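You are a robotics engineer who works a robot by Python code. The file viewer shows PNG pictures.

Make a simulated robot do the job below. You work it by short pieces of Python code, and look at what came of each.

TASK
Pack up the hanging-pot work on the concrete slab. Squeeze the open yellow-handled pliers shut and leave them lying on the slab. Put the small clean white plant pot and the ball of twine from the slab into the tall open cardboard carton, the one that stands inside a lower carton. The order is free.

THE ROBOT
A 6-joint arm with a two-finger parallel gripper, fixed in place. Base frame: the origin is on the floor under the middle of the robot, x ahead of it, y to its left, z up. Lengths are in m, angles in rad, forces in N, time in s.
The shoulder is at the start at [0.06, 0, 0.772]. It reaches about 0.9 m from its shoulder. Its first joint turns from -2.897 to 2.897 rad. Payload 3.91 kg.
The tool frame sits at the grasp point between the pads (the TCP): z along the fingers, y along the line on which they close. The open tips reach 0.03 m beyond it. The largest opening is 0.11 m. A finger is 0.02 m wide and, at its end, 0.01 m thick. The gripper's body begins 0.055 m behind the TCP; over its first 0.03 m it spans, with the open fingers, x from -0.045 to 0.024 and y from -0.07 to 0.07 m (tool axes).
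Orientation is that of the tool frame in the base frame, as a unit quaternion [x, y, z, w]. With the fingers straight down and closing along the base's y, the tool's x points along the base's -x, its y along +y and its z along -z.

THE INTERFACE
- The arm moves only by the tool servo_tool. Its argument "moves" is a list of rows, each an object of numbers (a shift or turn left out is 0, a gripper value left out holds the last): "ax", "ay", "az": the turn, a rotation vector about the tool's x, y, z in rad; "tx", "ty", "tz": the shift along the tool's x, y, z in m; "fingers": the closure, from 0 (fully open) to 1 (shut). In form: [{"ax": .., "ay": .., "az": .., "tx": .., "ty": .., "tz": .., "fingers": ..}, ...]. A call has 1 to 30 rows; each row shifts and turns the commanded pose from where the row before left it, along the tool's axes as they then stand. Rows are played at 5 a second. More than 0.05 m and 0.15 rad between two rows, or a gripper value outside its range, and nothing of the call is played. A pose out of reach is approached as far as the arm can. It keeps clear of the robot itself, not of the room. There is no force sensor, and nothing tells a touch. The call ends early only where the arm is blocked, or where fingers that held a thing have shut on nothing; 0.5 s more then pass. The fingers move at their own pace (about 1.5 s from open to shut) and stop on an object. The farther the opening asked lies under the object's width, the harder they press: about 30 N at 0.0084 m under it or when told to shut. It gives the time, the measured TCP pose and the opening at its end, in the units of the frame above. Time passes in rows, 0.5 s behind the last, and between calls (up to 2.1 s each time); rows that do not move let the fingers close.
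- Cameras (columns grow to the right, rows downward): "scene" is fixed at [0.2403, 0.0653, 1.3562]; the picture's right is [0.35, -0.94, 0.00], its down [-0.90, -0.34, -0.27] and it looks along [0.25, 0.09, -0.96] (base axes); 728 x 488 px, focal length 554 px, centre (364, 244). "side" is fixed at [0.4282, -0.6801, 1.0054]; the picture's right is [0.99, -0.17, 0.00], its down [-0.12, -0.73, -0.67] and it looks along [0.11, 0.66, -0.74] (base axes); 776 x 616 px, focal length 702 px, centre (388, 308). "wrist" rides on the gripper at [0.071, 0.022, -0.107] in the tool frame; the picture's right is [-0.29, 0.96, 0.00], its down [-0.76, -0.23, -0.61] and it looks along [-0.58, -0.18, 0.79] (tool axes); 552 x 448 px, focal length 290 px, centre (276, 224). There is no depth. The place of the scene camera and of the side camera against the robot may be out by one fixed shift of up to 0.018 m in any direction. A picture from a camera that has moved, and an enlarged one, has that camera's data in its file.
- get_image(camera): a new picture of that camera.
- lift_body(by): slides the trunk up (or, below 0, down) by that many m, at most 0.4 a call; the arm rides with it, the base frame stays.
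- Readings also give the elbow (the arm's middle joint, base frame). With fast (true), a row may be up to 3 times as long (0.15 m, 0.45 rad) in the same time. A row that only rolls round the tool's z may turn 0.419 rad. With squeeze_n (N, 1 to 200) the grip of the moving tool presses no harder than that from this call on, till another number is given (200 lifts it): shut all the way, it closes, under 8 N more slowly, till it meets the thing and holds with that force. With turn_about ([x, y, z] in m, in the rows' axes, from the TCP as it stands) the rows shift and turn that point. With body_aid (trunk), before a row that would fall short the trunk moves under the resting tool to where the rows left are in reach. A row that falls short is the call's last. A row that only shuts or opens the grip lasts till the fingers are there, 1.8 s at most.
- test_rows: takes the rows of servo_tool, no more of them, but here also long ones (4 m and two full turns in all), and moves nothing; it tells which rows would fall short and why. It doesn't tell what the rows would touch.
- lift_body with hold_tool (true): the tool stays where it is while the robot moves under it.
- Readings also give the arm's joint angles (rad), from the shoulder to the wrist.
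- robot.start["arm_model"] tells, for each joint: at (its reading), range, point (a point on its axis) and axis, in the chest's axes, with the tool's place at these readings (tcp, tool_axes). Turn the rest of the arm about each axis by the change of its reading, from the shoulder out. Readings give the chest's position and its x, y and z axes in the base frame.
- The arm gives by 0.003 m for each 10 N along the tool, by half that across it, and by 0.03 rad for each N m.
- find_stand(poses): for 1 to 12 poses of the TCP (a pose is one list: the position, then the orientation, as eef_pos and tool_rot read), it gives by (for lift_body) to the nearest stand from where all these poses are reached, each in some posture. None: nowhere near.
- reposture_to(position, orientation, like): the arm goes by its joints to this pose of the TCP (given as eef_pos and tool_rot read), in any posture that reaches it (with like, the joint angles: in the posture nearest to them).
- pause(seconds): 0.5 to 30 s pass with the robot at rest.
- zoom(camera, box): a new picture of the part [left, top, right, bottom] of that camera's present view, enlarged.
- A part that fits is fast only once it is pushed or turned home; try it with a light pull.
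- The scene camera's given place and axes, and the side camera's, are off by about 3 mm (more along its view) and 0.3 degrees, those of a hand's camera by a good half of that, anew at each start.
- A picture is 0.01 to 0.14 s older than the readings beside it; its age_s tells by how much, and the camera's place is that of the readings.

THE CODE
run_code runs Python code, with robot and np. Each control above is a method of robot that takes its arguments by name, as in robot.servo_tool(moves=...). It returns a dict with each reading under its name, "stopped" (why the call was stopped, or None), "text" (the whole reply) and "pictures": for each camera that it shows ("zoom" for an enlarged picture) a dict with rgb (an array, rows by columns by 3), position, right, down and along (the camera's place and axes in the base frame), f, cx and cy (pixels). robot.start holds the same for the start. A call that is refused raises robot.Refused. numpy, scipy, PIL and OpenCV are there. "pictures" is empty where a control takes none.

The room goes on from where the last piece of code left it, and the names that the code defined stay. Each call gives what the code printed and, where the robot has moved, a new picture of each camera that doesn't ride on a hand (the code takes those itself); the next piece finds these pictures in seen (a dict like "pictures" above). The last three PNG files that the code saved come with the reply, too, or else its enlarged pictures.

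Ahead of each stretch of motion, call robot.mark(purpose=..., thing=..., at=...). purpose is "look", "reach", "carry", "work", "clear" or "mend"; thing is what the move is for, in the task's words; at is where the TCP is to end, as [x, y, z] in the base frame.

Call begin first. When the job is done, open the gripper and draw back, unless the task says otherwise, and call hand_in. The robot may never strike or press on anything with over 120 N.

Request:
begin()

```text
The code runs in /workdir/runs/start0.
time: 0.0
eef_pos: [0.4311, 0.186, 0.5849]
tool_rot: [0.0, 1.0, 0.0, 0.001]
width: 0.1102
joint angles: [-0.463, 0.735, 0.0, 1.7, 0.002, 0.71, 0.461]
elbow: [0.2572, 0.0987, 1.0642]
trunk travel left (down, up): [-0.212, 0.378]
chest position: [-0.0019, 0.0007, 0.7723]
chest axes: [[1.0, -0.0002, 0.0033], [0.0002, 1.0, -0.0008], [-0.0033, 0.0008, 1.0]]
at 0 s; pictures: scene, side
```

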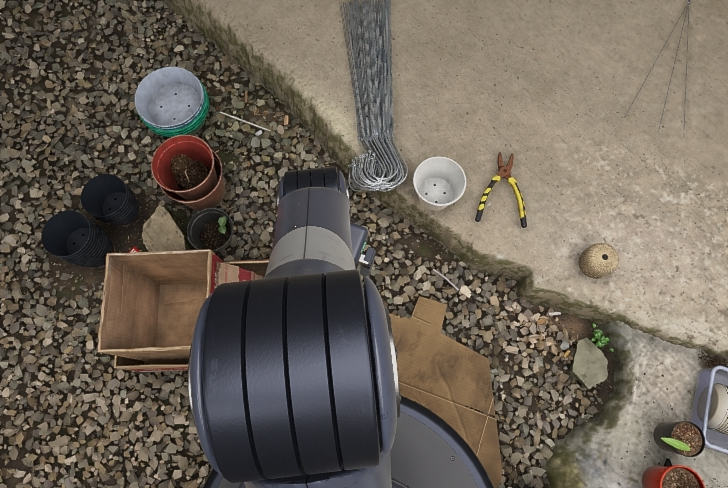

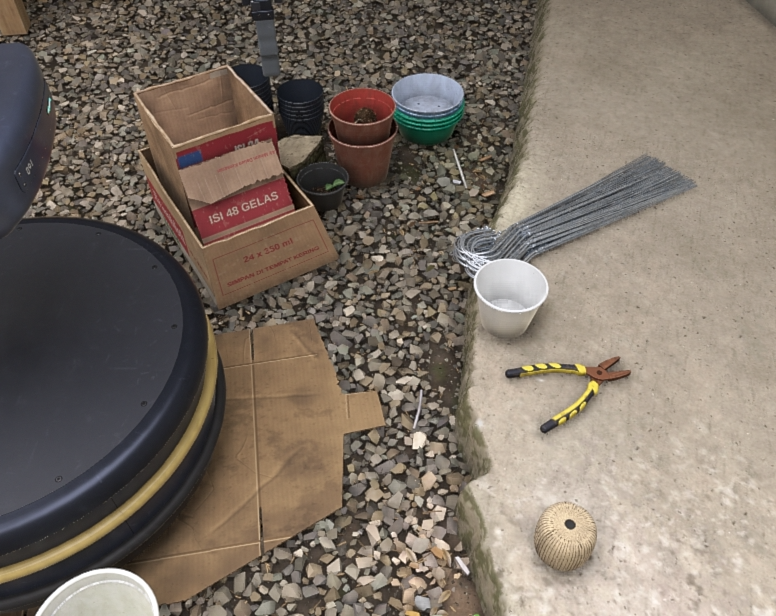

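```python
import json
from PIL import Image
s=robot.start
print({k:(v if k not in('pictures','text') else None) for k,v in s.items()})
for c,p in s['pictures'].items():
    print(c,{k:v for k,v in p.items() if k!='rgb'})
def save(p,n):
    Image.fromarray(np.asarray(p['rgb']).astype(np.uint8)).save(n)
Z={}
def zoom(cam,box,n):
    r=robot.zoom(camera=cam,box=box); p=r['pictures']['zoom']; Z[n]=p; save(p,n+'.png'); print(n,p['rgb'].shape,{k:v for k,v in p.items() if k!='rgb'}); return p
zoom('scene',[450,140,560,240],'sc_pl')
zoom('side',[490,330,650,450],'sd_pl')
r=robot.get_image(camera='wrist'); p=r['pictures']['wrist']; save(p,'w0.png'); Z['w0']=p; print({k:v for k,v in p.items() if k!='rgb'})
```

```text
{'stopped': None, 'text': None, 'time': 0.0, 'eef_pos': [0.4311, 0.186, 0.5849], 'tool_rot': [0.0, 1.0, 0.0, 0.001], 'width': 0.1102, 'joint angles': [-0.463, 0.735, 0.0, 1.7, 0.002, 0.71, 0.461], 'elbow': [0.2572, 0.0987, 1.0642], 'trunk travel left (down, up)': [-0.212, 0.378], 'chest position': [-0.0019, 0.0007, 0.7723], 'chest axes': [[1.0, -0.0002, 0.0033], [0.0002, 1.0, -0.0008], [-0.0033, 0.0008, 1.0]], 'pictures': None, 'arm_model': {'at': [-0.46251, 0.73391, 0.0, 1.6996, 0.00157, 0.71, 0.46147], 'range': [[-2.86234, 2.86234], [-1.46608, 2.05949], [0.0, 0.0], [0.03491, 2.6529], [-2.86234, 2.86234], [-2.00713, 2.00713], [-3.00197, 3.00197]], 'point': [[0.062, -0.0005, -0.1663], [0.0626, -0.0006, -0.0007], [0.1283, 0.032, 0.0802], [0.2618, 0.098, 0.2891], [0.3036, 0.1192, 0.1878], [0.436, 0.1856, 0.0138], [0.4356, 0.1856, -0.0562]], 'axis': [[-0.0033, 0.0008, -1.0], [-0.4462, 0.8949, 0.0022], [0.0, 0.0, 0.0], [-0.4462, 0.8949, 0.0022], [0.5794, 0.2908, -0.7614], [-0.4452, 0.8954, 0.0032], [-0.0056, 0.0008, -1.0]], 'slides': [False, False, False, False, False,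 False, False], 'tcp': [0.4349, 0.1858, -0.1912], 'tool_axes': [[-1.0, 0.0001, 0.0056], [0.0001, 1.0, 0.0008], [-0.0056, 0.0008, -1.0]]}}
scene {'position': array([0.2403, 0.0653, 1.3562]), 'right': array([ 0.3482, -0.9374,  0.    ]), 'down': array([-0.9023, -0.3352, -0.2712]), 'along': array([ 0.2543,  0.0945, -0.9625]), 'f': 554.3, 'cx': 364.0, 'cy': 244.0, 'age_s': 0.033}
wrist {'position': array([0.3585, 0.2088, 0.691 ]), 'right': array([ 0.2895,  0.9572, -0.0011]), 'down': array([ 0.7589, -0.2289,  0.6096]), 'along': array([ 0.5832, -0.1773, -0.7928]), 'f': 290.0, 'cx': 276.0, 'cy': 224.0, 'age_s': 0.02}
side {'position': array([ 0.4282, -0.6801,  1.0054]), 'right': array([ 0.9861, -0.1663,  0.    ]), 'down': array([-0.1234, -0.7317, -0.6704]), 'along': array([ 0.1115,  0.661 , -0.742 ]), 'f': 702.4, 'cx': 388.0, 'cy': 308.0, 'age_s': 0.044}
sc_pl (488, 728, 3) {'position': array([0.2403, 0.0653, 1.3562]), 'right': array([ 0.3482, -0.9374,  0.    ]), 'down': array([-0.9023, -0.3352, -0.2712]), 'along': array([ 0.2543,  0.0945, -0.9625]), 'f': 2704.8, 'cx': -324.1, 'cy': 507.5, 'age_s': 0.033}
sd_pl (616, 776, 3) {'position': array([ 0.4282, -0.6801,  1.0054]), 'right': array([ 0.9861, -0.1663,  0.    ]), 'down': array([-0.1234, -0.7317, -0.6704]), 'along': array([ 0.1115,  0.661 , -0.742 ]), 'f': 3406.8, 'cx': -494.7, 'cy': -89.7, 'age_s': 0.044}
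{'position': array([0.3585, 0.2088, 0.691 ]), 'right': array([ 0.2895,  0.9572, -0.0011]), 'down': array([ 0.7589, -0.2289,  0.6096]), 'along': array([ 0.5832, -0.1773, -0.7928]), 'f': 290.0, 'cx': 276.0, 'cy': 224.0, 'age_s': 0.02}
at 0 s; pictures: sc_pl.png, sd_pl.png, w0.png
```

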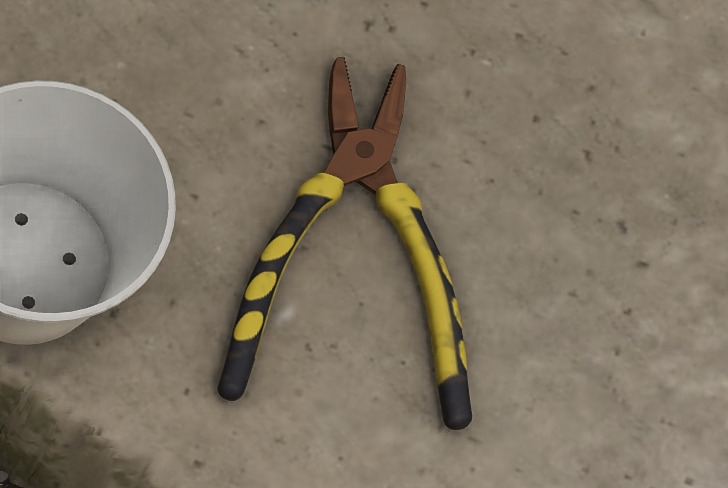

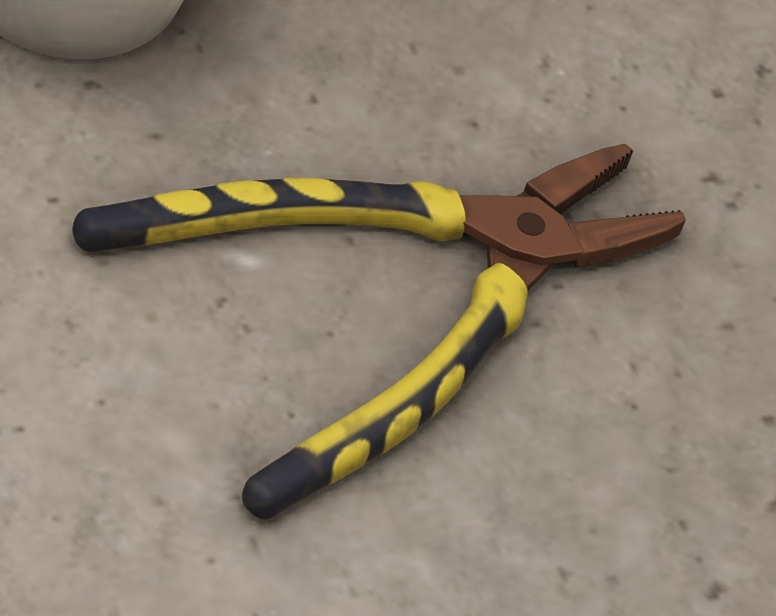

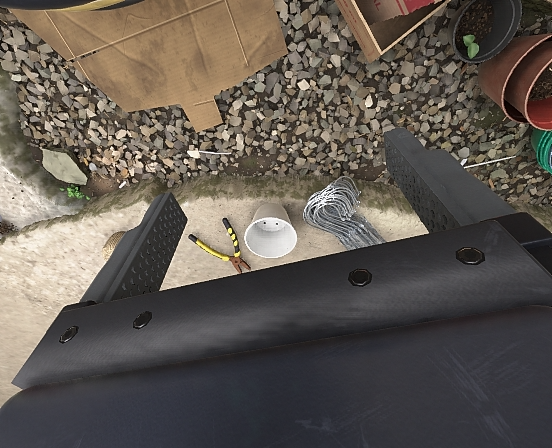

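```python
zoom('scene',[395,140,485,220],'sc_pot')
zoom('side',[450,245,570,345],'sd_pot')
zoom('wrist',[170,180,320,290],'w_pot')
```

```text
sc_pot (488, 728, 3) {'position': array([0.2403, 0.0653, 1.3562]), 'right': array([ 0.3482, -0.9374,  0.    ]), 'down': array([-0.9023, -0.3352, -0.2712]), 'along': array([ 0.2543,  0.0945, -0.9625]), 'f': 3381.0, 'cx': -99.6, 'cy': 634.4, 'age_s': 0.033}
sd_pot (616, 776, 3) {'position': array([ 0.4282, -0.6801,  1.0054]), 'right': array([ 0.9861, -0.1663,  0.    ]), 'down': array([-0.1234, -0.7317, -0.6704]), 'along': array([ 0.1115,  0.661 , -0.742 ]), 'f': 4327.0, 'cx': -363.5, 'cy': 388.1, 'age_s': 0.044}
w_pot (448, 552, 3) {'position': array([0.3585, 0.2088, 0.691 ]), 'right': array([ 0.2895,  0.9572, -0.0011]), 'down': array([ 0.7589, -0.2289,  0.6096]), 'along': array([ 0.5832, -0.1773, -0.7928]), 'f': 1067.3, 'cx': 390.1, 'cy': 183.5, 'age_s': 0.02}
at 0 s; pictures: sc_pot.png, sd_pot.png, w_pot.png
```

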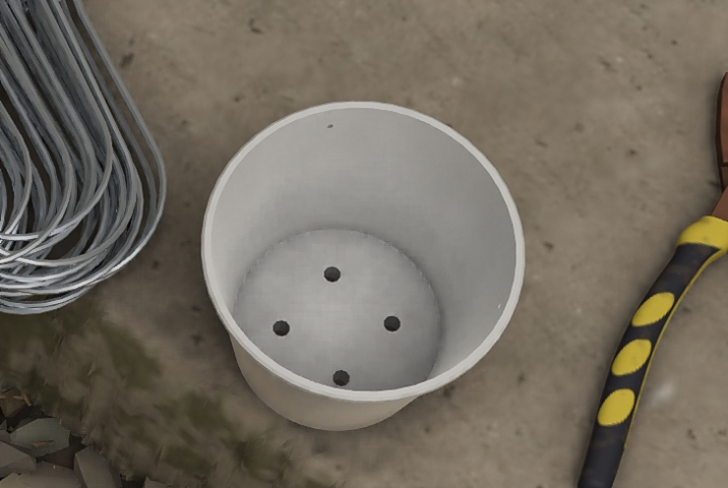

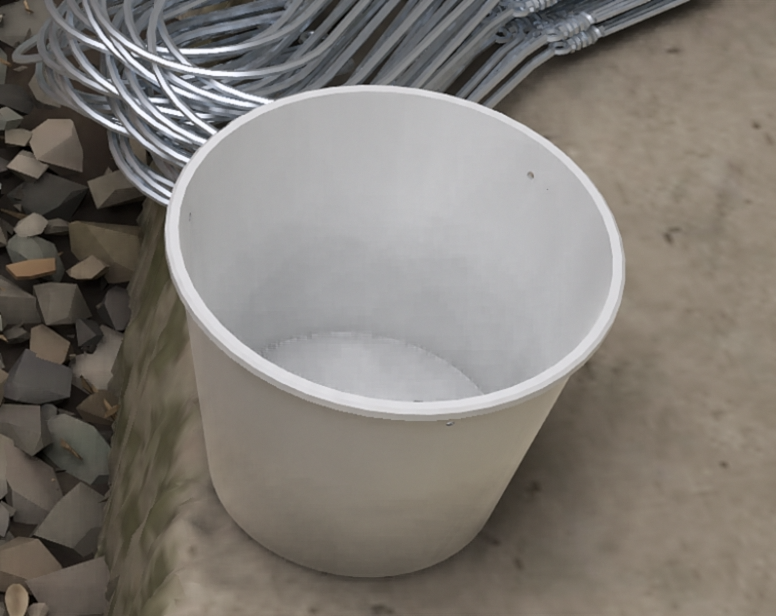

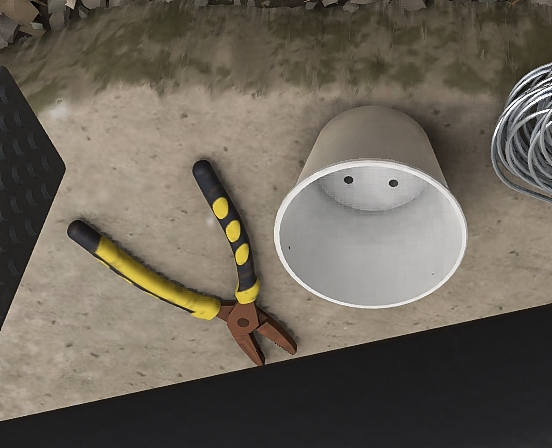

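```python
zoom('scene',[555,220,645,300],'sc_tw')
zoom('side',[505,485,625,585],'sd_tw')
zoom('side',[205,0,325,100],'sd_fing')
```

```text
sc_tw (488, 728, 3) {'position': array([0.2403, 0.0653, 1.3562]), 'right': array([ 0.3482, -0.9374,  0.    ]), 'down': array([-0.9023, -0.3352, -0.2712]), 'along': array([ 0.2543,  0.0945, -0.9625]), 'f': 3381.0, 'cx': -1075.6, 'cy': 146.4, 'age_s': 0.033}
sd_tw (616, 776, 3) {'position': array([ 0.4282, -0.6801,  1.0054]), 'right': array([ 0.9861, -0.1663,  0.    ]), 'down': array([-0.1234, -0.7317, -0.6704]), 'along': array([ 0.1115,  0.661 , -0.742 ]), 'f': 4327.0, 'cx': -702.3, 'cy': -1090.3, 'age_s': 0.044}
sd_fing (616, 776, 3) {'position': array([ 0.4282, -0.6801,  1.0054]), 'right': array([ 0.9861, -0.1663,  0.    ]), 'down': array([-0.1234, -0.7317, -0.6704]), 'along': array([ 0.1115,  0.661 , -0.742 ]), 'f': 4327.0, 'cx': 1145.7, 'cy': 1897.3, 'age_s': 0.044}
at 0 s; pictures: sc_tw.png, sd_tw.png, sd_fing.png
```

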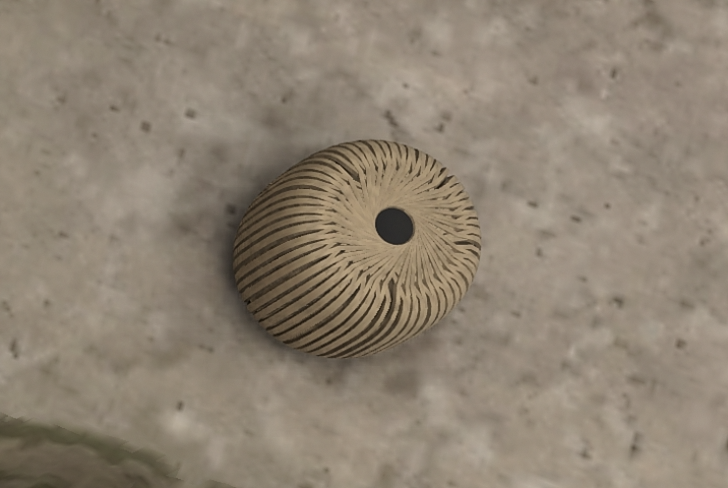

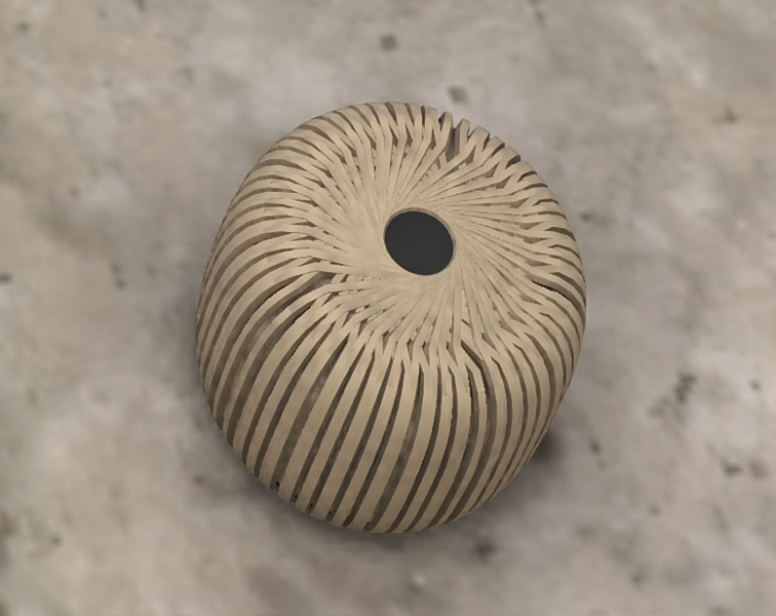

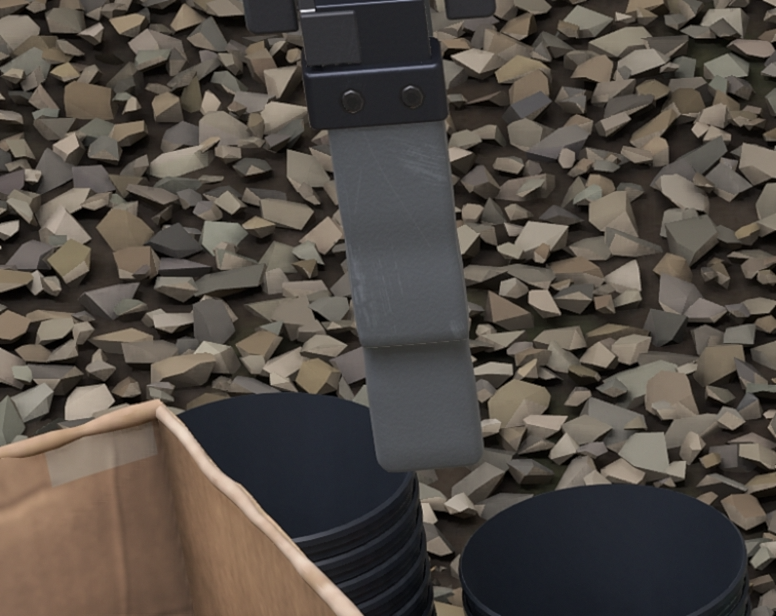

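```python
zoom('scene',[80,230,290,390],'sc_box')
zoom('side',[110,50,360,320],'sd_box')
```

```text
sc_box (488, 728, 3) {'position': array([0.2403, 0.0653, 1.3562]), 'right': array([ 0.3482, -0.9374,  0.    ]), 'down': array([-0.9023, -0.3352, -0.2712]), 'along': array([ 0.2543,  0.0945, -0.9625]), 'f': 1690.5, 'cx': 910.0, 'cy': 42.7, 'age_s': 0.033}
sd_box (616, 776, 3) {'position': array([ 0.4282, -0.6801,  1.0054]), 'right': array([ 0.9861, -0.1663,  0.    ]), 'down': array([-0.1234, -0.7317, -0.6704]), 'along': array([ 0.1115,  0.661 , -0.742 ]), 'f': 1602.6, 'cx': 737.1, 'cy': 588.6, 'age_s': 0.044}
at 0 s; pictures: sc_box.png, sd_box.png
```

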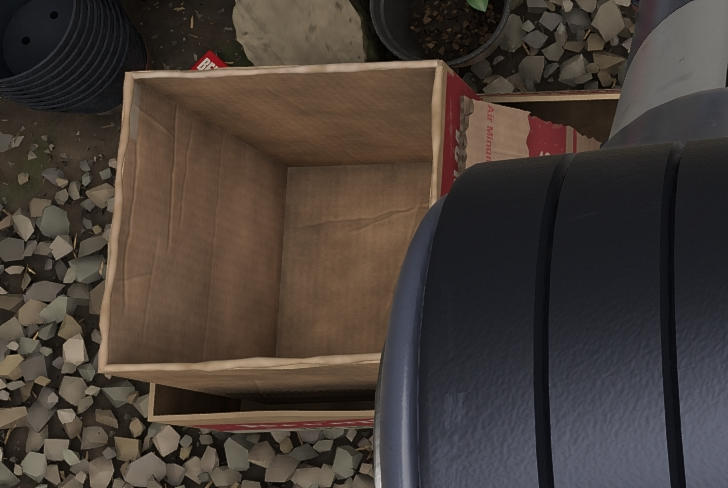

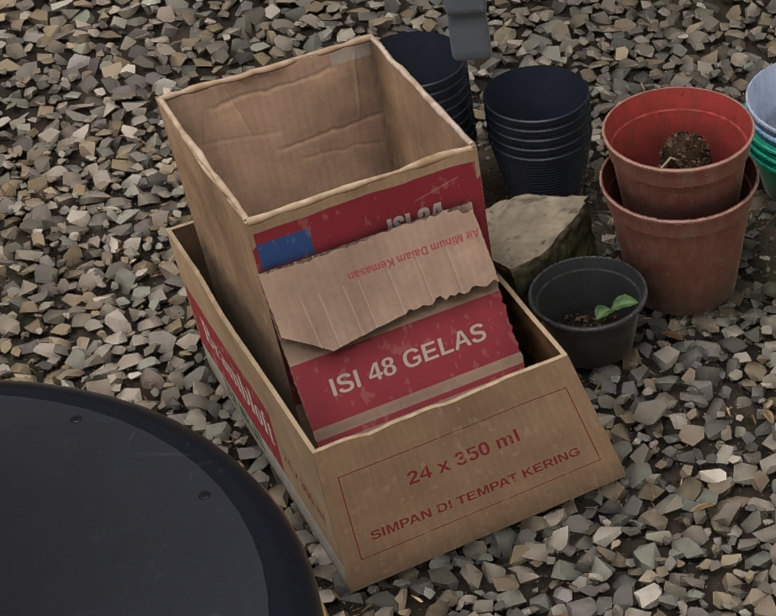

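```python
from scipy.spatial.transform import Rotation as R
from scipy.optimize import least_squares
def ray(p,u,v,off=0):
    d=np.array(p['along'])+np.array(p['right'])*(u-p['cx'])/p['f']+np.array(p['down'])*(v-p['cy'])/p['f']
    return np.array(p['position'])+off,d/np.linalg.norm(d)
def proj(p,X,off=0):
    d=np.array(X)-np.array(p['position'])-off; z=d@p['along']
    return np.stack([p['cx']+p['f']*(d@p['right'])/z,p['cy']+p['f']*(d@p['down'])/z],-1)
def tri(rays):
    A=np.zeros((3,3));b=np.zeros(3)
    for o,d in rays:
        M=np.eye(3)-np.outer(d,d);A+=M;b+=M@o
    X=np.linalg.solve(A,b)
    return X,[round(float(np.linalg.norm(np.cross(X-o,d))),4) for o,d in rays]
def T(*a):
    return tri([ray(Z[n],u,v) for n,u,v in a])
def onz(p,u,v,z,off=0):
    o,d=ray(p,u,v,off); return o+d*(z-o[2])/d[2]
np.set_printoptions(precision=4,suppress=True)
pts={'pivot':[('sc_pl',365,149),('sd_pl',531,223),('w_pot',243.5,322.5)],
'hL':[('sc_pl',231,388),('sd_pl',92,228),('w_pot',202,168)],
'hR':[('sc_pl',457,416),('sd_pl',263,496),('w_pot',77,230)],
'jawL':[('sc_pl',340,58),('sd_pl',628,149),('w_pot',294,352)],
'jawR':[('sc_pl',402,66),('sd_pl',682,216),('w_pot',262,364)],
'spot1':[('sc_pl',278,247),('sd_pl',313,189),('w_pot',241,254)],
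'spot2':[('sc_pl',261,285),('sd_pl',247,192),('w_pot',233,231)],
'spot3':[('sc_pl',249,325),('sd_pl',184,202),('w_pot',221,208)],
'pothole':[('sc_pot',330,126),('sd_pot',530,175),('w_pot',433,272)],
'twtop':[('sc_tw',394.5,226),('sd_tw',419,242)],
'boxFL':[('sc_box',127,73),('sd_box',370,37)],
'boxFR':[('sc_box',443,62),('sd_box',474,146)],
'boxBL':[('sc_box',102,371),('sd_box',159,98)],
'lowBL':[('sc_box',151,419),('sd_box',168,230)],
}
for k,a in pts.items():
    print(k,T(*a[:2]), T(*a) if len(a)>2 else '')
print(proj(Z['sd_fing'],np.array([[0.4311+dx,0.186+dy,0.5849-0.03] for dx in(-.01,.01) for dy in(-.065,-.055,.055,.065)])))
```

```text
pivot (array([ 0.8704, -0.07  ,  0.1023]), [0.0036, 0.0036]) (array([ 0.8728, -0.069 ,  0.1071]), [0.0079, 0.0027, 0.0091])
hL (array([ 0.7286, -0.0446,  0.0974]), [0.0039, 0.0039]) (array([ 0.7317, -0.0439,  0.1014]), [0.0082, 0.0019, 0.0089])
hR (array([ 0.7531, -0.1526,  0.0963]), [0.0032, 0.0032]) (array([ 0.7564, -0.1517,  0.1008]), [0.008, 0.0026, 0.0098])
jawL (array([ 0.9151, -0.0444,  0.0999]), [0.0036, 0.0036]) (array([ 0.9166, -0.0437,  0.1053]), [0.0076, 0.0028, 0.0085])
jawR (array([ 0.9211, -0.0749,  0.1012]), [0.0037, 0.0037]) (array([ 0.9234, -0.0735,  0.1048]), [0.0075, 0.0023, 0.0082])
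spot1 (array([ 0.8046, -0.0444,  0.1021]), [0.0033, 0.0033]) (array([ 0.8068, -0.0441,  0.108 ]), [0.0076, 0.0028, 0.0091])
spot2 (array([ 0.7824, -0.0423,  0.1026]), [0.0033, 0.0033]) (array([ 0.785 , -0.0418,  0.1078]), [0.0078, 0.0027, 0.0092])
spot3 (array([ 0.7604, -0.0429,  0.1026]), [0.0034, 0.0034]) (array([ 0.7633, -0.0422,  0.1074]), [0.0079, 0.0025, 0.0093])
pothole (array([0.8025, 0.0986, 0.1708]), [0.0034, 0.0034]) (array([0.8039, 0.0984, 0.1767]), [0.0072, 0.0029, 0.008])
twtop (array([ 0.7181, -0.331 ,  0.1605]), [0.0031, 0.0031]) 
boxFL (array([0.3265, 0.6387, 0.2959]), [0.002, 0.002]) 
boxFR (array([0.4049, 0.4488, 0.2986]), [0.0027, 0.0027]) 
boxBL (array([0.1528, 0.5637, 0.2984]), [0.0036, 0.0036]) 
lowBL (array([0.1233, 0.5817, 0.1596]), [0.0035, 0.0035]) 
[[442.6342 477.0041]
 [439.7036 451.3922]
 [410.1801 193.3762]
 [407.7204 171.8808]
 [543.0749 468.3223]
 [539.3903 442.8418]
 [502.2628 186.0931]
 [499.169  164.6988]]
at 0 s; pictures: none, as the robot has not moved
```

```python
def camname(n): return {'sc':'scene','sd':'side'}.get(n[:2],'wrist')
CAL={'x':np.zeros(21)}
def corr(n,x=None):
    x=CAL['x'] if x is None else x
    p=dict(Z[n]); c=camname(n)
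    A=np.array([p['right'],p['down'],p['along']]).T
    i={'scene':3,'side':9,'wrist':15}[c]
    pos=np.array(p['position'])+A@x[i:i+3]+(x[:3] if c!='wrist' else 0)
    A2=A@R.from_rotvec(x[i+3:i+6]).as_matrix()
    p.update(position=pos,right=A2[:,0],down=A2[:,1],along=A2[:,2]); return p
sig=np.array([.01]*3+([.002,.002,.004]+[.0035]*3)*2+[.0012,.0012,.002]+[.002]*3)
known=[('sd_fing',380,472.5,[0.4211,0.121,0.5549]),('sd_fing',482,463.5,[0.4411,0.121,0.5549])]
def BA(P,known,s=0.0005):
    keys=list(P); names=set(n for k in keys for n,_,_ in P[k])|set(k[0] for k in known)
    def f(x):
        C={n:corr(n,x) for n in names}; res=[x/sig]
        for k in keys:
            rs=[ray(C[n],u,v) for n,u,v in P[k]]; X,_=tri(rs)
            res+= [np.cross(X-o,d)/(s*(4 if k.startswith(('box','low','h','jaw')) else 1)) for o,d in rs]
        for n,u,v,X in known:
            o,d=ray(C[n],u,v); res.append(np.cross(np.array(X)-o,d)/0.002)
        return np.concatenate(res)
    r=least_squares(f,CAL['x'],x_scale=sig); CAL['x']=r.x; print('cost',r.cost,r.x); return r
def TC(*a): return tri([ray(corr(n),u,v) for n,u,v in a])
BA(pts,known)
for k,a in pts.items(): print(k,TC(*a))
# arm model
am=s['arm_model']
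def fk(q):
    Rm=np.eye(3);t=np.zeros(3);P=[]
    for i in range(7):
        a=np.array(am['axis'][i]);p=np.array(am['point'][i])
        P.append(Rm@p+t)
        if np.linalg.norm(a)<.5: continue
        Ri=R.from_rotvec(a/np.linalg.norm(a)*(q[i]-am['at'][i])).as_matrix()
        t=t+Rm@(p-Ri@p);Rm=Rm@Ri
    return Rm@np.array(am['tcp'])+t,Rm@np.array(am['tool_axes']).T,P
CA=np.array(s['chest axes']).T
rng=np.array(am['range']); idx=[0,1,3,4,5,6]
def ik(X,Rt,cz,q0=None):
    q0=np.array(am['at'] if q0 is None else q0,float); c=np.array([-0.0019,0.0007,cz+0.005])
    def f(x):
        q=np.zeros(7);q[idx]=x;p,Rm,_=fk(q)
        return np.r_[CA@p+c-X,0.3*R.from_matrix((CA@Rm)@Rt.T).as_rotvec()]
    r=least_squares(f,np.clip(q0[idx],rng[idx,0]+1e-3,rng[idx,1]-1e-3),bounds=(rng[idx,0],rng[idx,1]));q=np.zeros(7);q[idx]=r.x
    return q,np.linalg.norm(r.fun),[CA@p+c for p in fk(q)[2]]
for z in (0,0.02,0.04,0.06,0.1): print(z,onz(corr('sc_box'),288,166,z))
```

```text
cost 3.8739491215482063 [ 0.0133 -0.0003 -0.0003  0.0002 -0.0006 -0.0006  0.0032  0.0015 -0.001
 -0.0001  0.0003  0.0008 -0.0005 -0.0008 -0.0013 -0.0002 -0.0003  0.0001
  0.0009 -0.0006  0.0005]
pivot (array([ 0.8858, -0.0704,  0.1033]), [0.0003, 0.0001, 0.0003])
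hL (array([ 0.7438, -0.0452,  0.0976]), [0.0004, 0.0009, 0.0007])
hR (array([ 0.7683, -0.1535,  0.098 ]), [0.0001, 0.0001, 0.0001])
jawL (array([ 0.9301, -0.045 ,  0.1012]), [0.0001, 0.0001, 0.0001])
jawR (array([ 0.9368, -0.075 ,  0.1009]), [0.0007, 0.0006, 0.0007])
spot1 (array([ 0.8195, -0.0454,  0.104 ]), [0.0004, 0.0002, 0.0003])
spot2 (array([ 0.7975, -0.0431,  0.1039]), [0.0001, 0.0001, 0.0001])
spot3 (array([ 0.7756, -0.0435,  0.1035]), [0.0001, 0.0001, 0.0001])
pothole (array([0.8176, 0.098 , 0.1714]), [0.0001, 0.0001, 0.0001])
twtop (array([ 0.7332, -0.3317,  0.1622]), [0.0, 0.0])
boxFL (array([0.3409, 0.6379, 0.2949]), [0.001, 0.001])
boxFR (array([0.4195, 0.448 , 0.2979]), [0.0002, 0.0002])
boxBL (array([0.1672, 0.5627, 0.297 ]), [0.0008, 0.0008])
lowBL (array([0.138 , 0.5804, 0.1585]), [0.0004, 0.0004])
0 [0.342  0.6375 0.    ]
0.02 [0.3407 0.629  0.02  ]
0.04 [0.3394 0.6206 0.04  ]
0.06 [0.3381 0.6121 0.06  ]
0.1 [0.3355 0.5953 0.1   ]
at 0 s; pictures: none, as the robot has not moved
```

```python
def fitcircle(obs,x0):
    def f(x):
        return [np.linalg.norm(onz(corr(n),u,v,x[2])[:2]-x[:2])-x[3] for n,L in obs.items() for u,v in L]
    r=least_squares(f,x0); return r.x,np.abs(r.fun).max()
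rimobs={'sc_pot':[(201,245),(360,101),(525,258),(365,400),(245,140),(480,148)],'sd_pot':[(165,235),(365,85),(624,265),(420,416)],'w_pot':[(274,233),(467,233),(372,308),(370,159)]}
print('rim',fitcircle(rimobs,[.78,.07,.18,.06]))
for n,u,v in [('sc_pot',332,274),('sc_pot',281,328),('sc_pot',392,323),('sc_pot',341,378)]: print(onz(corr(n),u,v,0.094))
print(TC(('sc_pot',332,274),('w_pot',393,183)),TC(('sc_pot',392,323),('w_pot',348,180)))
for n,u,v in [('sc_pot',335,431),('sd_pot',365,577),('sd_pot',260,545),('sd_pot',450,555),('w_pot',375,105)]: print('base',onz(corr(n),u,v,0.09))
# twine
tw=np.array([0.7332,-0.3317,0.126])
for n,L in {'sc_tw':[(290,168),(418,335)],'sd_tw':[(203,275),(575,372)]}.items():
    for u,v in L:
        o,d=ray(corr(n),u,v); print('tw r',np.linalg.norm(np.cross(tw-o,d)))
print('boxBR',onz(corr('sd_box'),246,222,0.297))
print('low',[onz(corr('sd_box'),u,v,0.1585) for u,v in[(316,450),(567,353)]])
# pliers outline
piv=np.array([0.8858,-0.0704]); mid=(np.array([0.7438,-0.0452])+[0.7683,-0.1535])/2
ax=(piv-mid)/np.linalg.norm(piv-mid); lat=np.array([-ax[1],ax[0]]); print('axis',np.degrees(np.arctan2(ax[1],ax[0])))
for L in ([(299,190),(281,222),(262,253),(247,285),(236,322),(226,357),(218,388)],[(418,197),(430,233),(446,262),(457,298),(464,335),(468,375),(472,415)]):
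    print([tuple(np.round([(onz(corr('sc_pl'),u,v,0.097)[:2]-piv)@ax,(onz(corr('sc_pl'),u,v,0.097)[:2]-piv)@lat],4).tolist()) for u,v in L])
def Rtool(yaw,tilt=0,tdir=0):
    # yaw: turn about base z of straight-down pose; tilt: fingers lean toward azimuth tdir (deg)
    R0=R.from_euler('z',yaw,degrees=True).as_matrix()@np.diag([-1.,1,-1])
    a=np.radians(tdir); axis=np.array([np.sin(a),-np.cos(a),0])
    return R.from_rotvec(axis*np.radians(tilt)).as_matrix()@R0
for tilt in (20,25,30,35,40):
    Rt=Rtool(12.6,tilt,12.6); tip=np.r_[piv-0.065*ax,0.092+0.01*np.sin(np.radians(tilt))]; X=tip-0.03*Rt[:,2]
    q,e,P=ik(X,Rt,0.5603); print(tilt,X,q,round(e,4), robot.find_stand(poses=[list(X)+list(R.from_matrix(Rt).as_quat())])['text'])
```

```text
rim (array([0.7703, 0.0705, 0.1806, 0.0606]), np.float64(0.0007547080211076015))
[0.7935 0.079  0.094 ]
[0.7645 0.0907 0.094 ]
[0.782  0.0499 0.094 ]
[0.7527 0.0616 0.094 ]
(array([0.7898, 0.079 , 0.1029]), [0.0001, 0.0001]) (array([0.7782, 0.0501, 0.1032]), [0.0, 0.0])
base [0.7322 0.0568 0.09  ]
base [0.7631 0.0321 0.09  ]
base [0.7377 0.0479 0.09  ]
base [0.7883 0.0358 0.09  ]
base [0.7327 0.0837 0.09  ]
tw r 0.038127038294246664
tw r 0.03815248430111323
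tw r 0.03836934259299303
tw r 0.03903954435465834
boxBR [0.245  0.3748 0.297 ]
low [array([0.271 , 0.2681, 0.1585]), array([0.4729, 0.3522, 0.1585])]
axis 12.577892320395469
[(-0.0241, 0.0298), (-0.0425, 0.0374), (-0.0604, 0.0455), (-0.0783, 0.0516), (-0.0985, 0.0554), (-0.1174, 0.0589), (-0.134, 0.0614)]
[(-0.0197, -0.0296), (-0.0382, -0.0367), (-0.0526, -0.0455), (-0.0709, -0.0521), (-0.0899, -0.0566), (-0.1105, -0.0597), (-0.1309, -0.0629)]
20 [ 0.8123 -0.0868  0.1236] [ 0.147   1.9078  0.      0.0349  0.1605  0.8301 -0.4497] 0.0313 by: None
25 [ 0.81   -0.0873  0.1234] [ 0.1573  1.9222  0.      0.0349  0.2217  0.7602 -0.5025] 0.0191 by: None
30 [ 0.8077 -0.0878  0.123 ] [ 0.1681  1.939   0.      0.0349  0.2987  0.6882 -0.5718] 0.0079 by: None
35 [ 0.8056 -0.0883  0.1223] [ 0.179   1.9341  0.      0.0867  0.4138  0.5876 -0.6831] 0.0 by: None
40 [ 0.8035 -0.0888  0.1214] [ 0.1893  1.8853  0.      0.2398 -2.4976 -0.4402  2.2241] 0.0 by: None
at 0 s; pictures: scene, side
```

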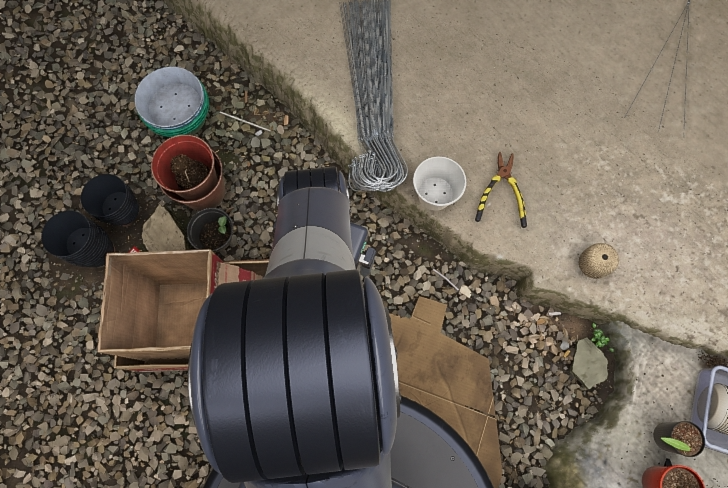

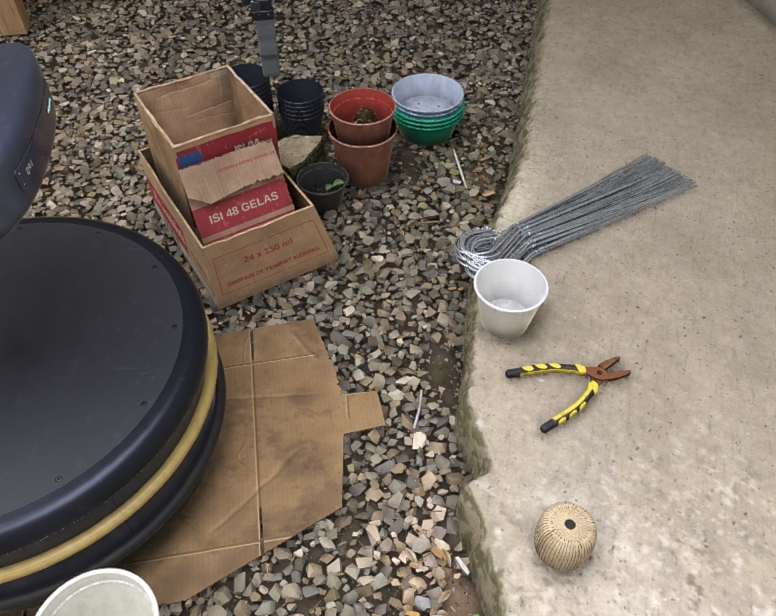

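```python
def pose(X,Rt): return [float(v) for v in list(X)+list(R.from_matrix(Rt).as_quat())]
def plpose(tilt,sd=0.062,yaw=12.6,flip=0,zc=0.092):
    Rt=Rtool(yaw+flip,tilt,yaw); t=np.radians(tilt)
    tip=np.r_[piv-(sd-0.01*np.cos(t))*ax,zc+0.01*np.sin(t)]; return tip-0.03*Rt[:,2],Rt
for tilt in (38,42,45,50,55,60,65,70):
    X,Rt=plpose(tilt)
    q,e,P=ik(X,Rt,0.5603,[0.17,1.8,0,0.4,0.4,0.5,-.6]); print(tilt,X,q,round(e,4),P[5], robot.find_stand(poses=[pose(X,Rt)])['text'])
for tilt in (0,10,15,20,25,30,35):
    Rt=Rtool(-26,tilt,-26); X=np.array([0.7332,-0.3317,0.13])-0.012*Rt[:,2]
    q,e,P=ik(X,Rt,0.5603); print('tw',tilt,X,q,round(e,4), robot.find_stand(poses=[pose(X,Rt)])['text'])
for tilt in (0,5,11,20):
    Rt=Rtool(96,tilt,6); X=np.array([0.7703-0.057,0.0705-0.006,0.178])
    q,e,P=ik(X,Rt,0.5603); print('pot',tilt,X,q,round(e,4), robot.find_stand(poses=[pose(X,Rt)])['text'])
```

```text
38 [ 0.815  -0.0862  0.1218] [ 0.1783  1.9679  0.      0.0349  0.4634  0.562  -0.7199] 0.0014 [ 0.6904 -0.1134  0.2837] by: None
42 [ 0.813  -0.0867  0.121 ] [ 0.1865  1.9324  0.      0.1501  0.6517  0.4515 -0.9112] 0.0 [ 0.6791 -0.1167  0.2733] by: None
45 [ 0.8115 -0.087   0.1203] [ 0.1924  1.9155  0.      0.2184  0.8441  0.389  -1.1055] 0.0 [ 0.67   -0.1187  0.2652] by: None
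50 [ 0.8091 -0.0875  0.1189] [ 0.2021  1.9084  0.      0.2906  1.236   0.3388 -1.4985] 0.0 [ 0.6559 -0.1219  0.2507] by: None
55 [ 0.8069 -0.088   0.1174] [ 0.2112  1.919   0.      0.3283  1.6257  0.35   -1.8872] 0.0 [ 0.643  -0.1248  0.235 ] by: None
60 [ 0.8048 -0.0885  0.1157] [ 0.2196  1.9435  0.      0.3383  1.9164  0.4026 -2.1748] 0.0 [ 0.6316 -0.1274  0.2181] by: None
65 [ 0.8029 -0.0889  0.1137] [ 0.2272  1.9807  0.      0.3221  2.1051  0.4729 -2.3574] 0.0 [ 0.6216 -0.1296  0.2003] by: None
70 [ 0.8011 -0.0893  0.1117] [ 0.2338  2.0312  0.      0.2774  2.2237  0.5453 -2.4659] 0.0 [ 0.6131 -0.1315  0.1817] by: None
tw 0 [ 0.7332 -0.3317  0.142 ] [ 0.4582  1.8478  0.      0.0349  0.      1.1369 -0.0045] 0.069 by: None
tw 10 [ 0.7313 -0.3308  0.1418] [ 0.4584  1.8642  0.      0.0349  0.001   1.0004 -0.0052] 0.0403 by: None
tw 15 [ 0.7304 -0.3303  0.1416] [ 0.4586  1.8747  0.      0.0349  0.0016  0.9272 -0.0056] 0.0265 by: None
tw 20 [ 0.7295 -0.3299  0.1413] [ 0.4587  1.887   0.      0.0349  0.0023  0.8498 -0.0062] 0.0134 by: None
tw 25 [ 0.7286 -0.3295  0.1409] [ 0.4589  1.9014  0.      0.0349  0.0032  0.7674 -0.007 ] 0.0009 by: None
tw 30 [ 0.7278 -0.3291  0.1404] [ 0.459   1.8193  0.      0.2479  0.0051  0.5507 -0.009 ] 0.0 by: None
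tw 35 [ 0.727  -0.3287  0.1398] [ 0.4591  1.7788  0.      0.3793  0.0086  0.3724 -0.0126] 0.0 by: None
pot 0 [0.7133 0.0645 0.178 ] [-0.0985  1.6827  0.      0.3303  0.      1.1284 -1.5772] 0.0 by: None
pot 5 [0.7133 0.0645 0.178 ] [-0.0983  1.6107  0.      0.4982  0.0007  0.9453 -1.5777] 0.0 by: None
pot 11 [0.7133 0.0645 0.178 ] [-0.0981  1.5512  0.      0.6512  0.0019  0.7471 -1.5788] 0.0 by: -0.2
pot 20 [0.7133 0.0645 0.178 ] [-0.0977  1.4958  0.      0.8263  0.0054  0.4703 -1.5823] 0.0 by: -0.2
at 0 s; pictures: scene, side
```

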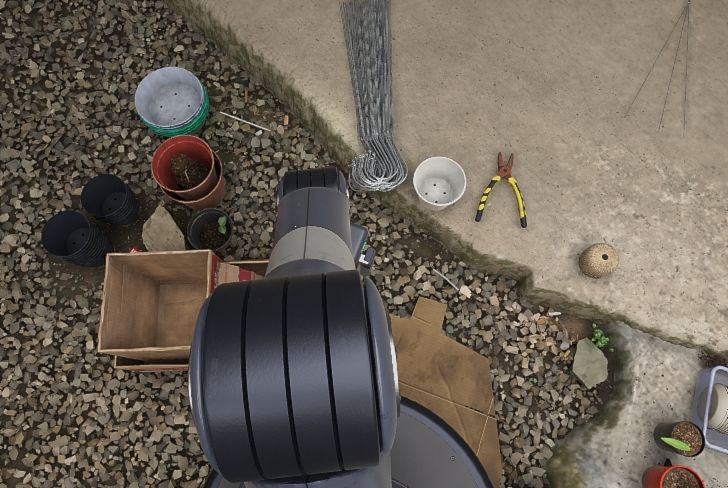

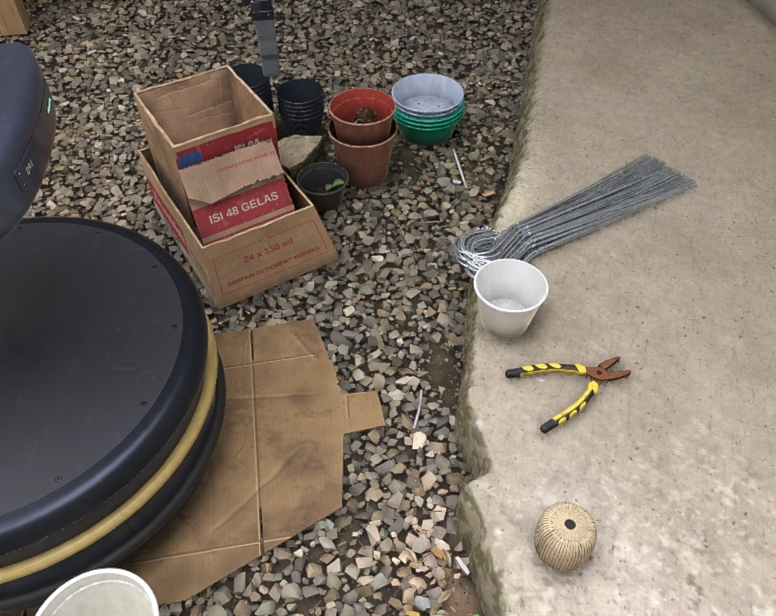

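```python
from scipy.spatial.transform import Slerp
ST={'X':np.array(s['eef_pos']),'R':R.from_quat(s['tool_rot']).as_matrix(),'r':s}
def row(X0,R0,X1,R1,f=None):
    t=R0.T@(X1-X0); a=R.from_matrix(R0.T@R1).as_rotvec()
    d=dict(tx=float(t[0]),ty=float(t[1]),tz=float(t[2]),ax=float(a[0]),ay=float(a[1]),az=float(a[2]))
    if f is not None: d['fingers']=float(f)
    return d
def torows(P):
    X,Rm=ST['X'],ST['R'];out=[]
    for p in P:
        out.append(row(X,Rm,p[0],p[1],p[2] if len(p)>2 else None));X,Rm=p[0],p[1]
    return out
def test(P): return robot.test_rows(moves=torows(P))['text']
print(test([plpose(45)]))
Rt=Rtool(-26,35,-26);print(test([(np.array([0.727,-0.3287,0.1398]),Rt)]))
Rt=Rtool(96,11,6);print(test([(np.array([0.7133,0.0645,0.178]),Rt)]))
up=np.array([0,0,.212])
for t in (35,40,45,50):
    X,Rt=plpose(t);print(t,test([(X+up,Rt)]))
for t in (20,25,30,35):
    Rt=Rtool(-26,t,-26);print(t,test([(np.array([0.727,-0.3287,0.1398])+up,Rt)]))
```

```text
would fall short: row 1 (row 1: joint 2 at its end (1 is at the shoulder); short by 0.131 m and 0.157 rad; the last pose is in reach with the trunk moved by -0.2 m; with body_aid the robot looks for a place from which the rows are in reach)
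would fall short: row 1 (row 1: joint 2 at its end (1 is at the shoulder); short by 0.112 m and 0.122 rad; the last pose is in reach with the trunk moved by -0.2 m; with body_aid the robot looks for a place from which the rows are in reach)
would fall short: row 1 (row 1: joint 2 at its end (1 is at the shoulder); short by 0.044 m and 0.14 rad; the last pose is in reach with the trunk moved by -0.2 m; with body_aid the robot looks for a place from which the rows are in reach)
35 would fall short: row 1 (row 1: joint 3 at its end (1 is at the shoulder); short by 0.008 m and 0.0 rad; the last pose is in reach with the trunk moved by -0.05 m; with body_aid the robot looks for a place from which the rows are in reach)
40 every row is in reach
45 every row is in reach
50 every row is in reach
20 would fall short: row 1 (row 1: joint 3 at its end (1 is at the shoulder); short by 0.016 m and 0.017 rad; the last pose is in reach with the trunk moved by -0.05 m; with body_aid the robot looks for a place from which the rows are in reach)
25 every row is in reach
30 every row is in reach
35 every row is in reach
at 0 s; pictures: scene, side
```

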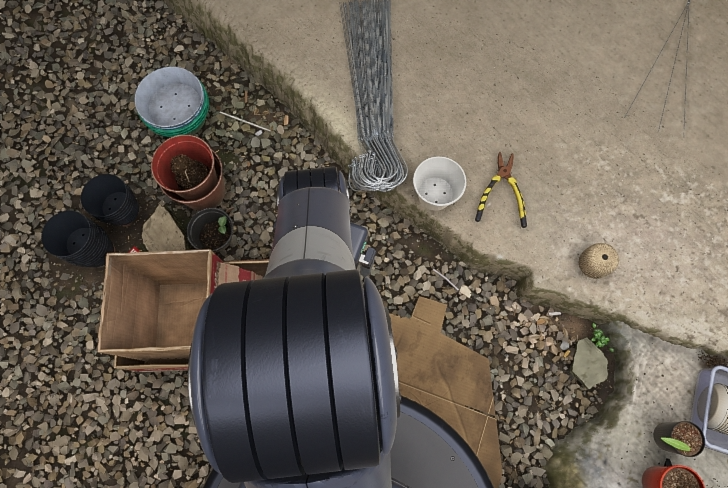

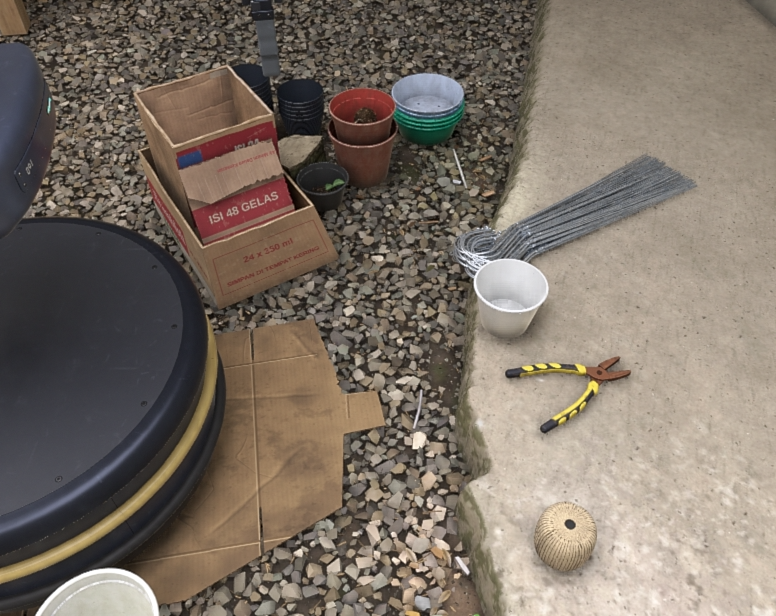

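```python
robot.mark(purpose='reach',thing='small white plant pot',at=[0.712,0.064,0.18])
r=robot.lift_body(by=-0.21); print(r['text'])
def sync(r):
    ST['X']=np.array(r['eef_pos']);ST['R']=R.from_quat(r['tool_rot']).as_matrix();ST['r']=r
sync(r)
def wr(n):
    r=robot.get_image(camera='wrist'); p=r['pictures']['wrist']; save(p,n+'.png'); Z[n]=p
wr('w1')
zoom('side',[170,0,400,220],'sd_g1'); G1=(ST['X'].copy(),ST['R'].copy())
zoom('scene',[250,160,430,320],'sc_g1')
```

```text
time: 3.1
eef_pos: [0.4312, 0.1863, 0.3768]
tool_rot: [0.0, 1.0, 0.0, 0.001]
width: 0.1102
joint angles: [-0.464, 0.733, 0.0, 1.702, 0.0, 0.709, 0.464]
elbow: [0.2554, 0.0972, 0.8554]
trunk travel left (down, up): [-0.002, 0.588]
chest position: [-0.0019, 0.0004, 0.5629]
chest axes: [[1.0, 0.0, 0.0033], [0.0, 1.0, -0.0008], [-0.0033, 0.0008, 1.0]]
sd_g1 (616, 776, 3) {'position': array([ 0.4282, -0.6801,  1.0054]), 'right': array([ 0.9861, -0.1663,  0.    ]), 'down': array([-0.1234, -0.7317, -0.6704]), 'along': array([ 0.1115,  0.661 , -0.742 ]), 'f': 1966.8, 'cx': 676.4, 'cy': 862.4, 'age_s': 0.041}
sc_g1 (488, 728, 3) {'position': array([0.2403, 0.0653, 1.3562]), 'right': array([ 0.3482, -0.9374,  0.    ]), 'down': array([-0.9023, -0.3352, -0.2712]), 'along': array([ 0.2543,  0.0945, -0.9625]), 'f': 1690.5, 'cx': 437.2, 'cy': 256.2, 'age_s': 0.031}
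at 3 s; pictures: scene, side, w1.png, sd_g1.png, sc_g1.png
```

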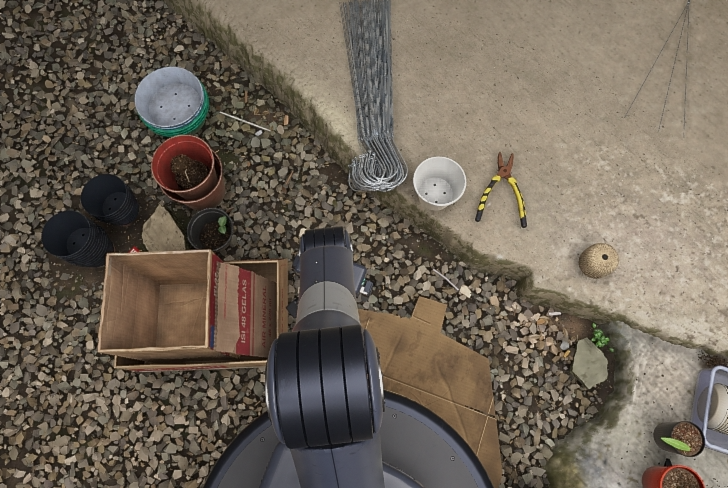

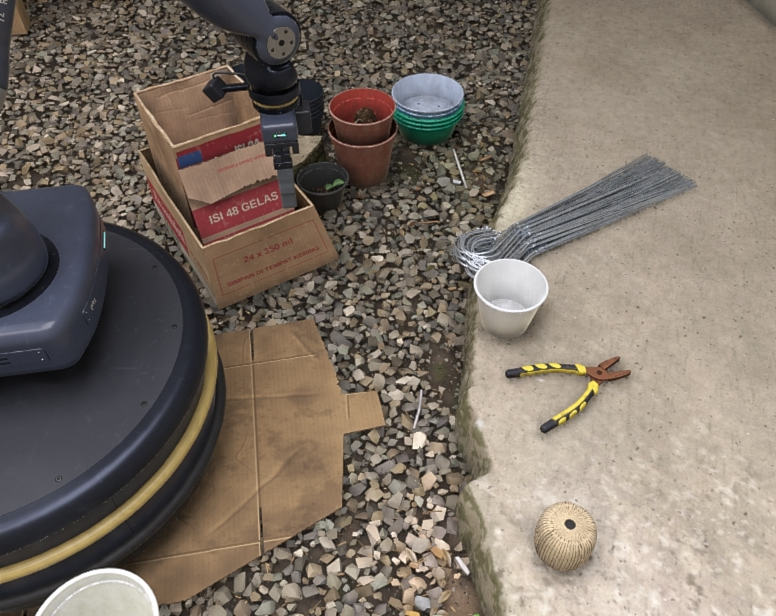

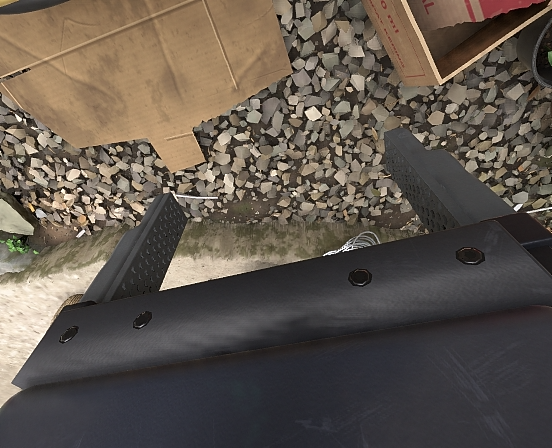

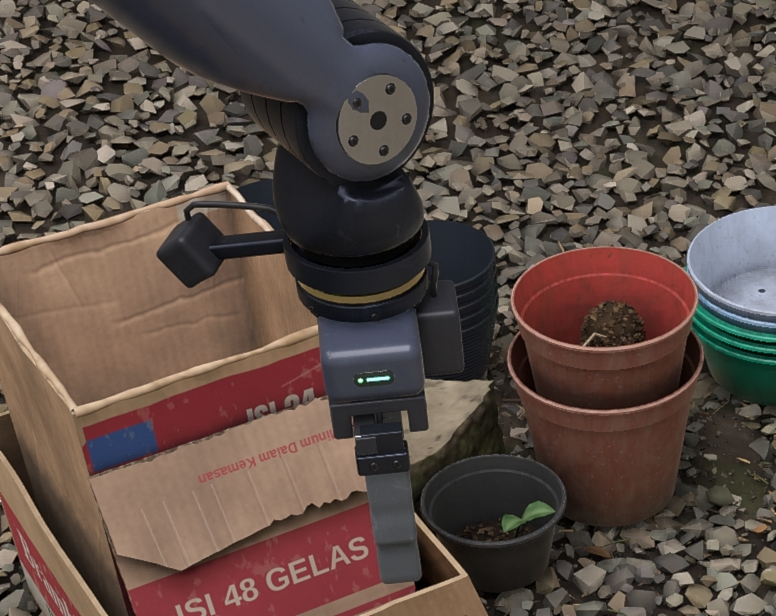

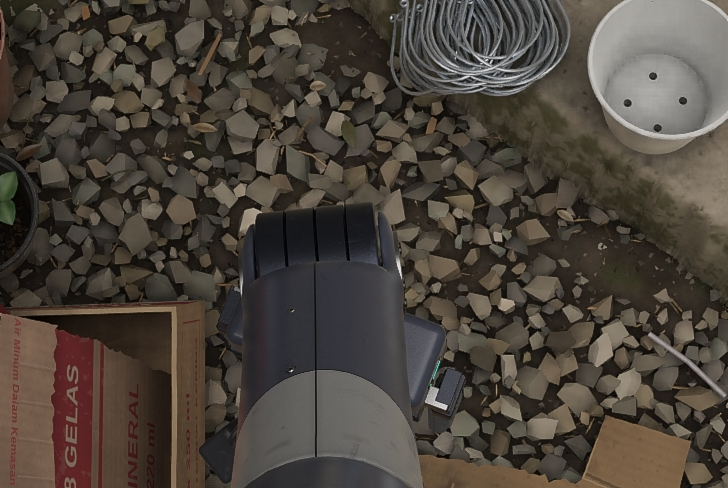

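```python
import cv2, itertools
zoom('scene',[85,235,300,380],'sc_box2')
def boxpts(lo,hi): return np.array(list(itertools.product(*zip(lo,hi))))
EDG=[(i,j) for i in range(8) for j in range(i) if bin(i^j).count('1')==1]
camA=np.array([[-0.2895,0.9572,0],[-0.7589,-0.2289,-0.6096],[-0.5832,-0.1773,0.7928]]).T
def handboxes(w):
    h=w/2
    B=[boxpts([-.024,-.062,-.108],[.024,.062,-.055]),boxpts([-.045,-.027,-.1],[-.024,.027,-.06]),
       boxpts([-.013,-.013,-.027],[.013,.013,0])@camA.T+[.071,.022,-.107]]
    for sg in(1,-1):
        B+= [boxpts([-.01,sg*h,-.04],[.01,sg*(h+.01),.03]),boxpts([-.012,sg*h,-.055],[.012,sg*(h+.017),-.04])]
    return B
def draw(n,items,out,sc=1):
    im=np.ascontiguousarray(np.asarray(Z[n]['rgb']).astype(np.uint8)); p=corr(n)
    if sc!=1: im=cv2.resize(im,None,fx=sc,fy=sc,interpolation=cv2.INTER_CUBIC)
    for it in items:
        uv=np.round(proj(p,it)*sc).astype(int)
        E=EDG if len(it)==8 else [(i,(i+1)%len(it)) for i in range(len(it))]
        for i,j in E: cv2.line(im,tuple(map(int,uv[i])),tuple(map(int,uv[j])),(0,255,255),1,cv2.LINE_AA)
    Image.fromarray(im).save(out)
def circ(c,r,n=24): a=np.linspace(0,2*np.pi,n,endpoint=False); return np.array(c)+np.c_[r*np.cos(a),r*np.sin(a),0*a]
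def handw(X,Rm,w): return [b@Rm.T+X for b in handboxes(w)+[circ([0,0,-.125],.038)]]
draw('sd_g1',handw(*G1,.11),'o1.png');draw('sc_g1',handw(*G1,.11),'o2.png')
```

```text
sc_box2 (488, 728, 3) {'position': array([0.2403, 0.0653, 1.3562]), 'right': array([ 0.3482, -0.9374,  0.    ]), 'down': array([-0.9023, -0.3352, -0.2712]), 'along': array([ 0.2543,  0.0945, -0.9625]), 'f': 1865.4, 'cx': 941.2, 'cy': 30.3, 'age_s': 0.031}
at 3 s; pictures: sc_box2.png, o1.png, o2.png
```

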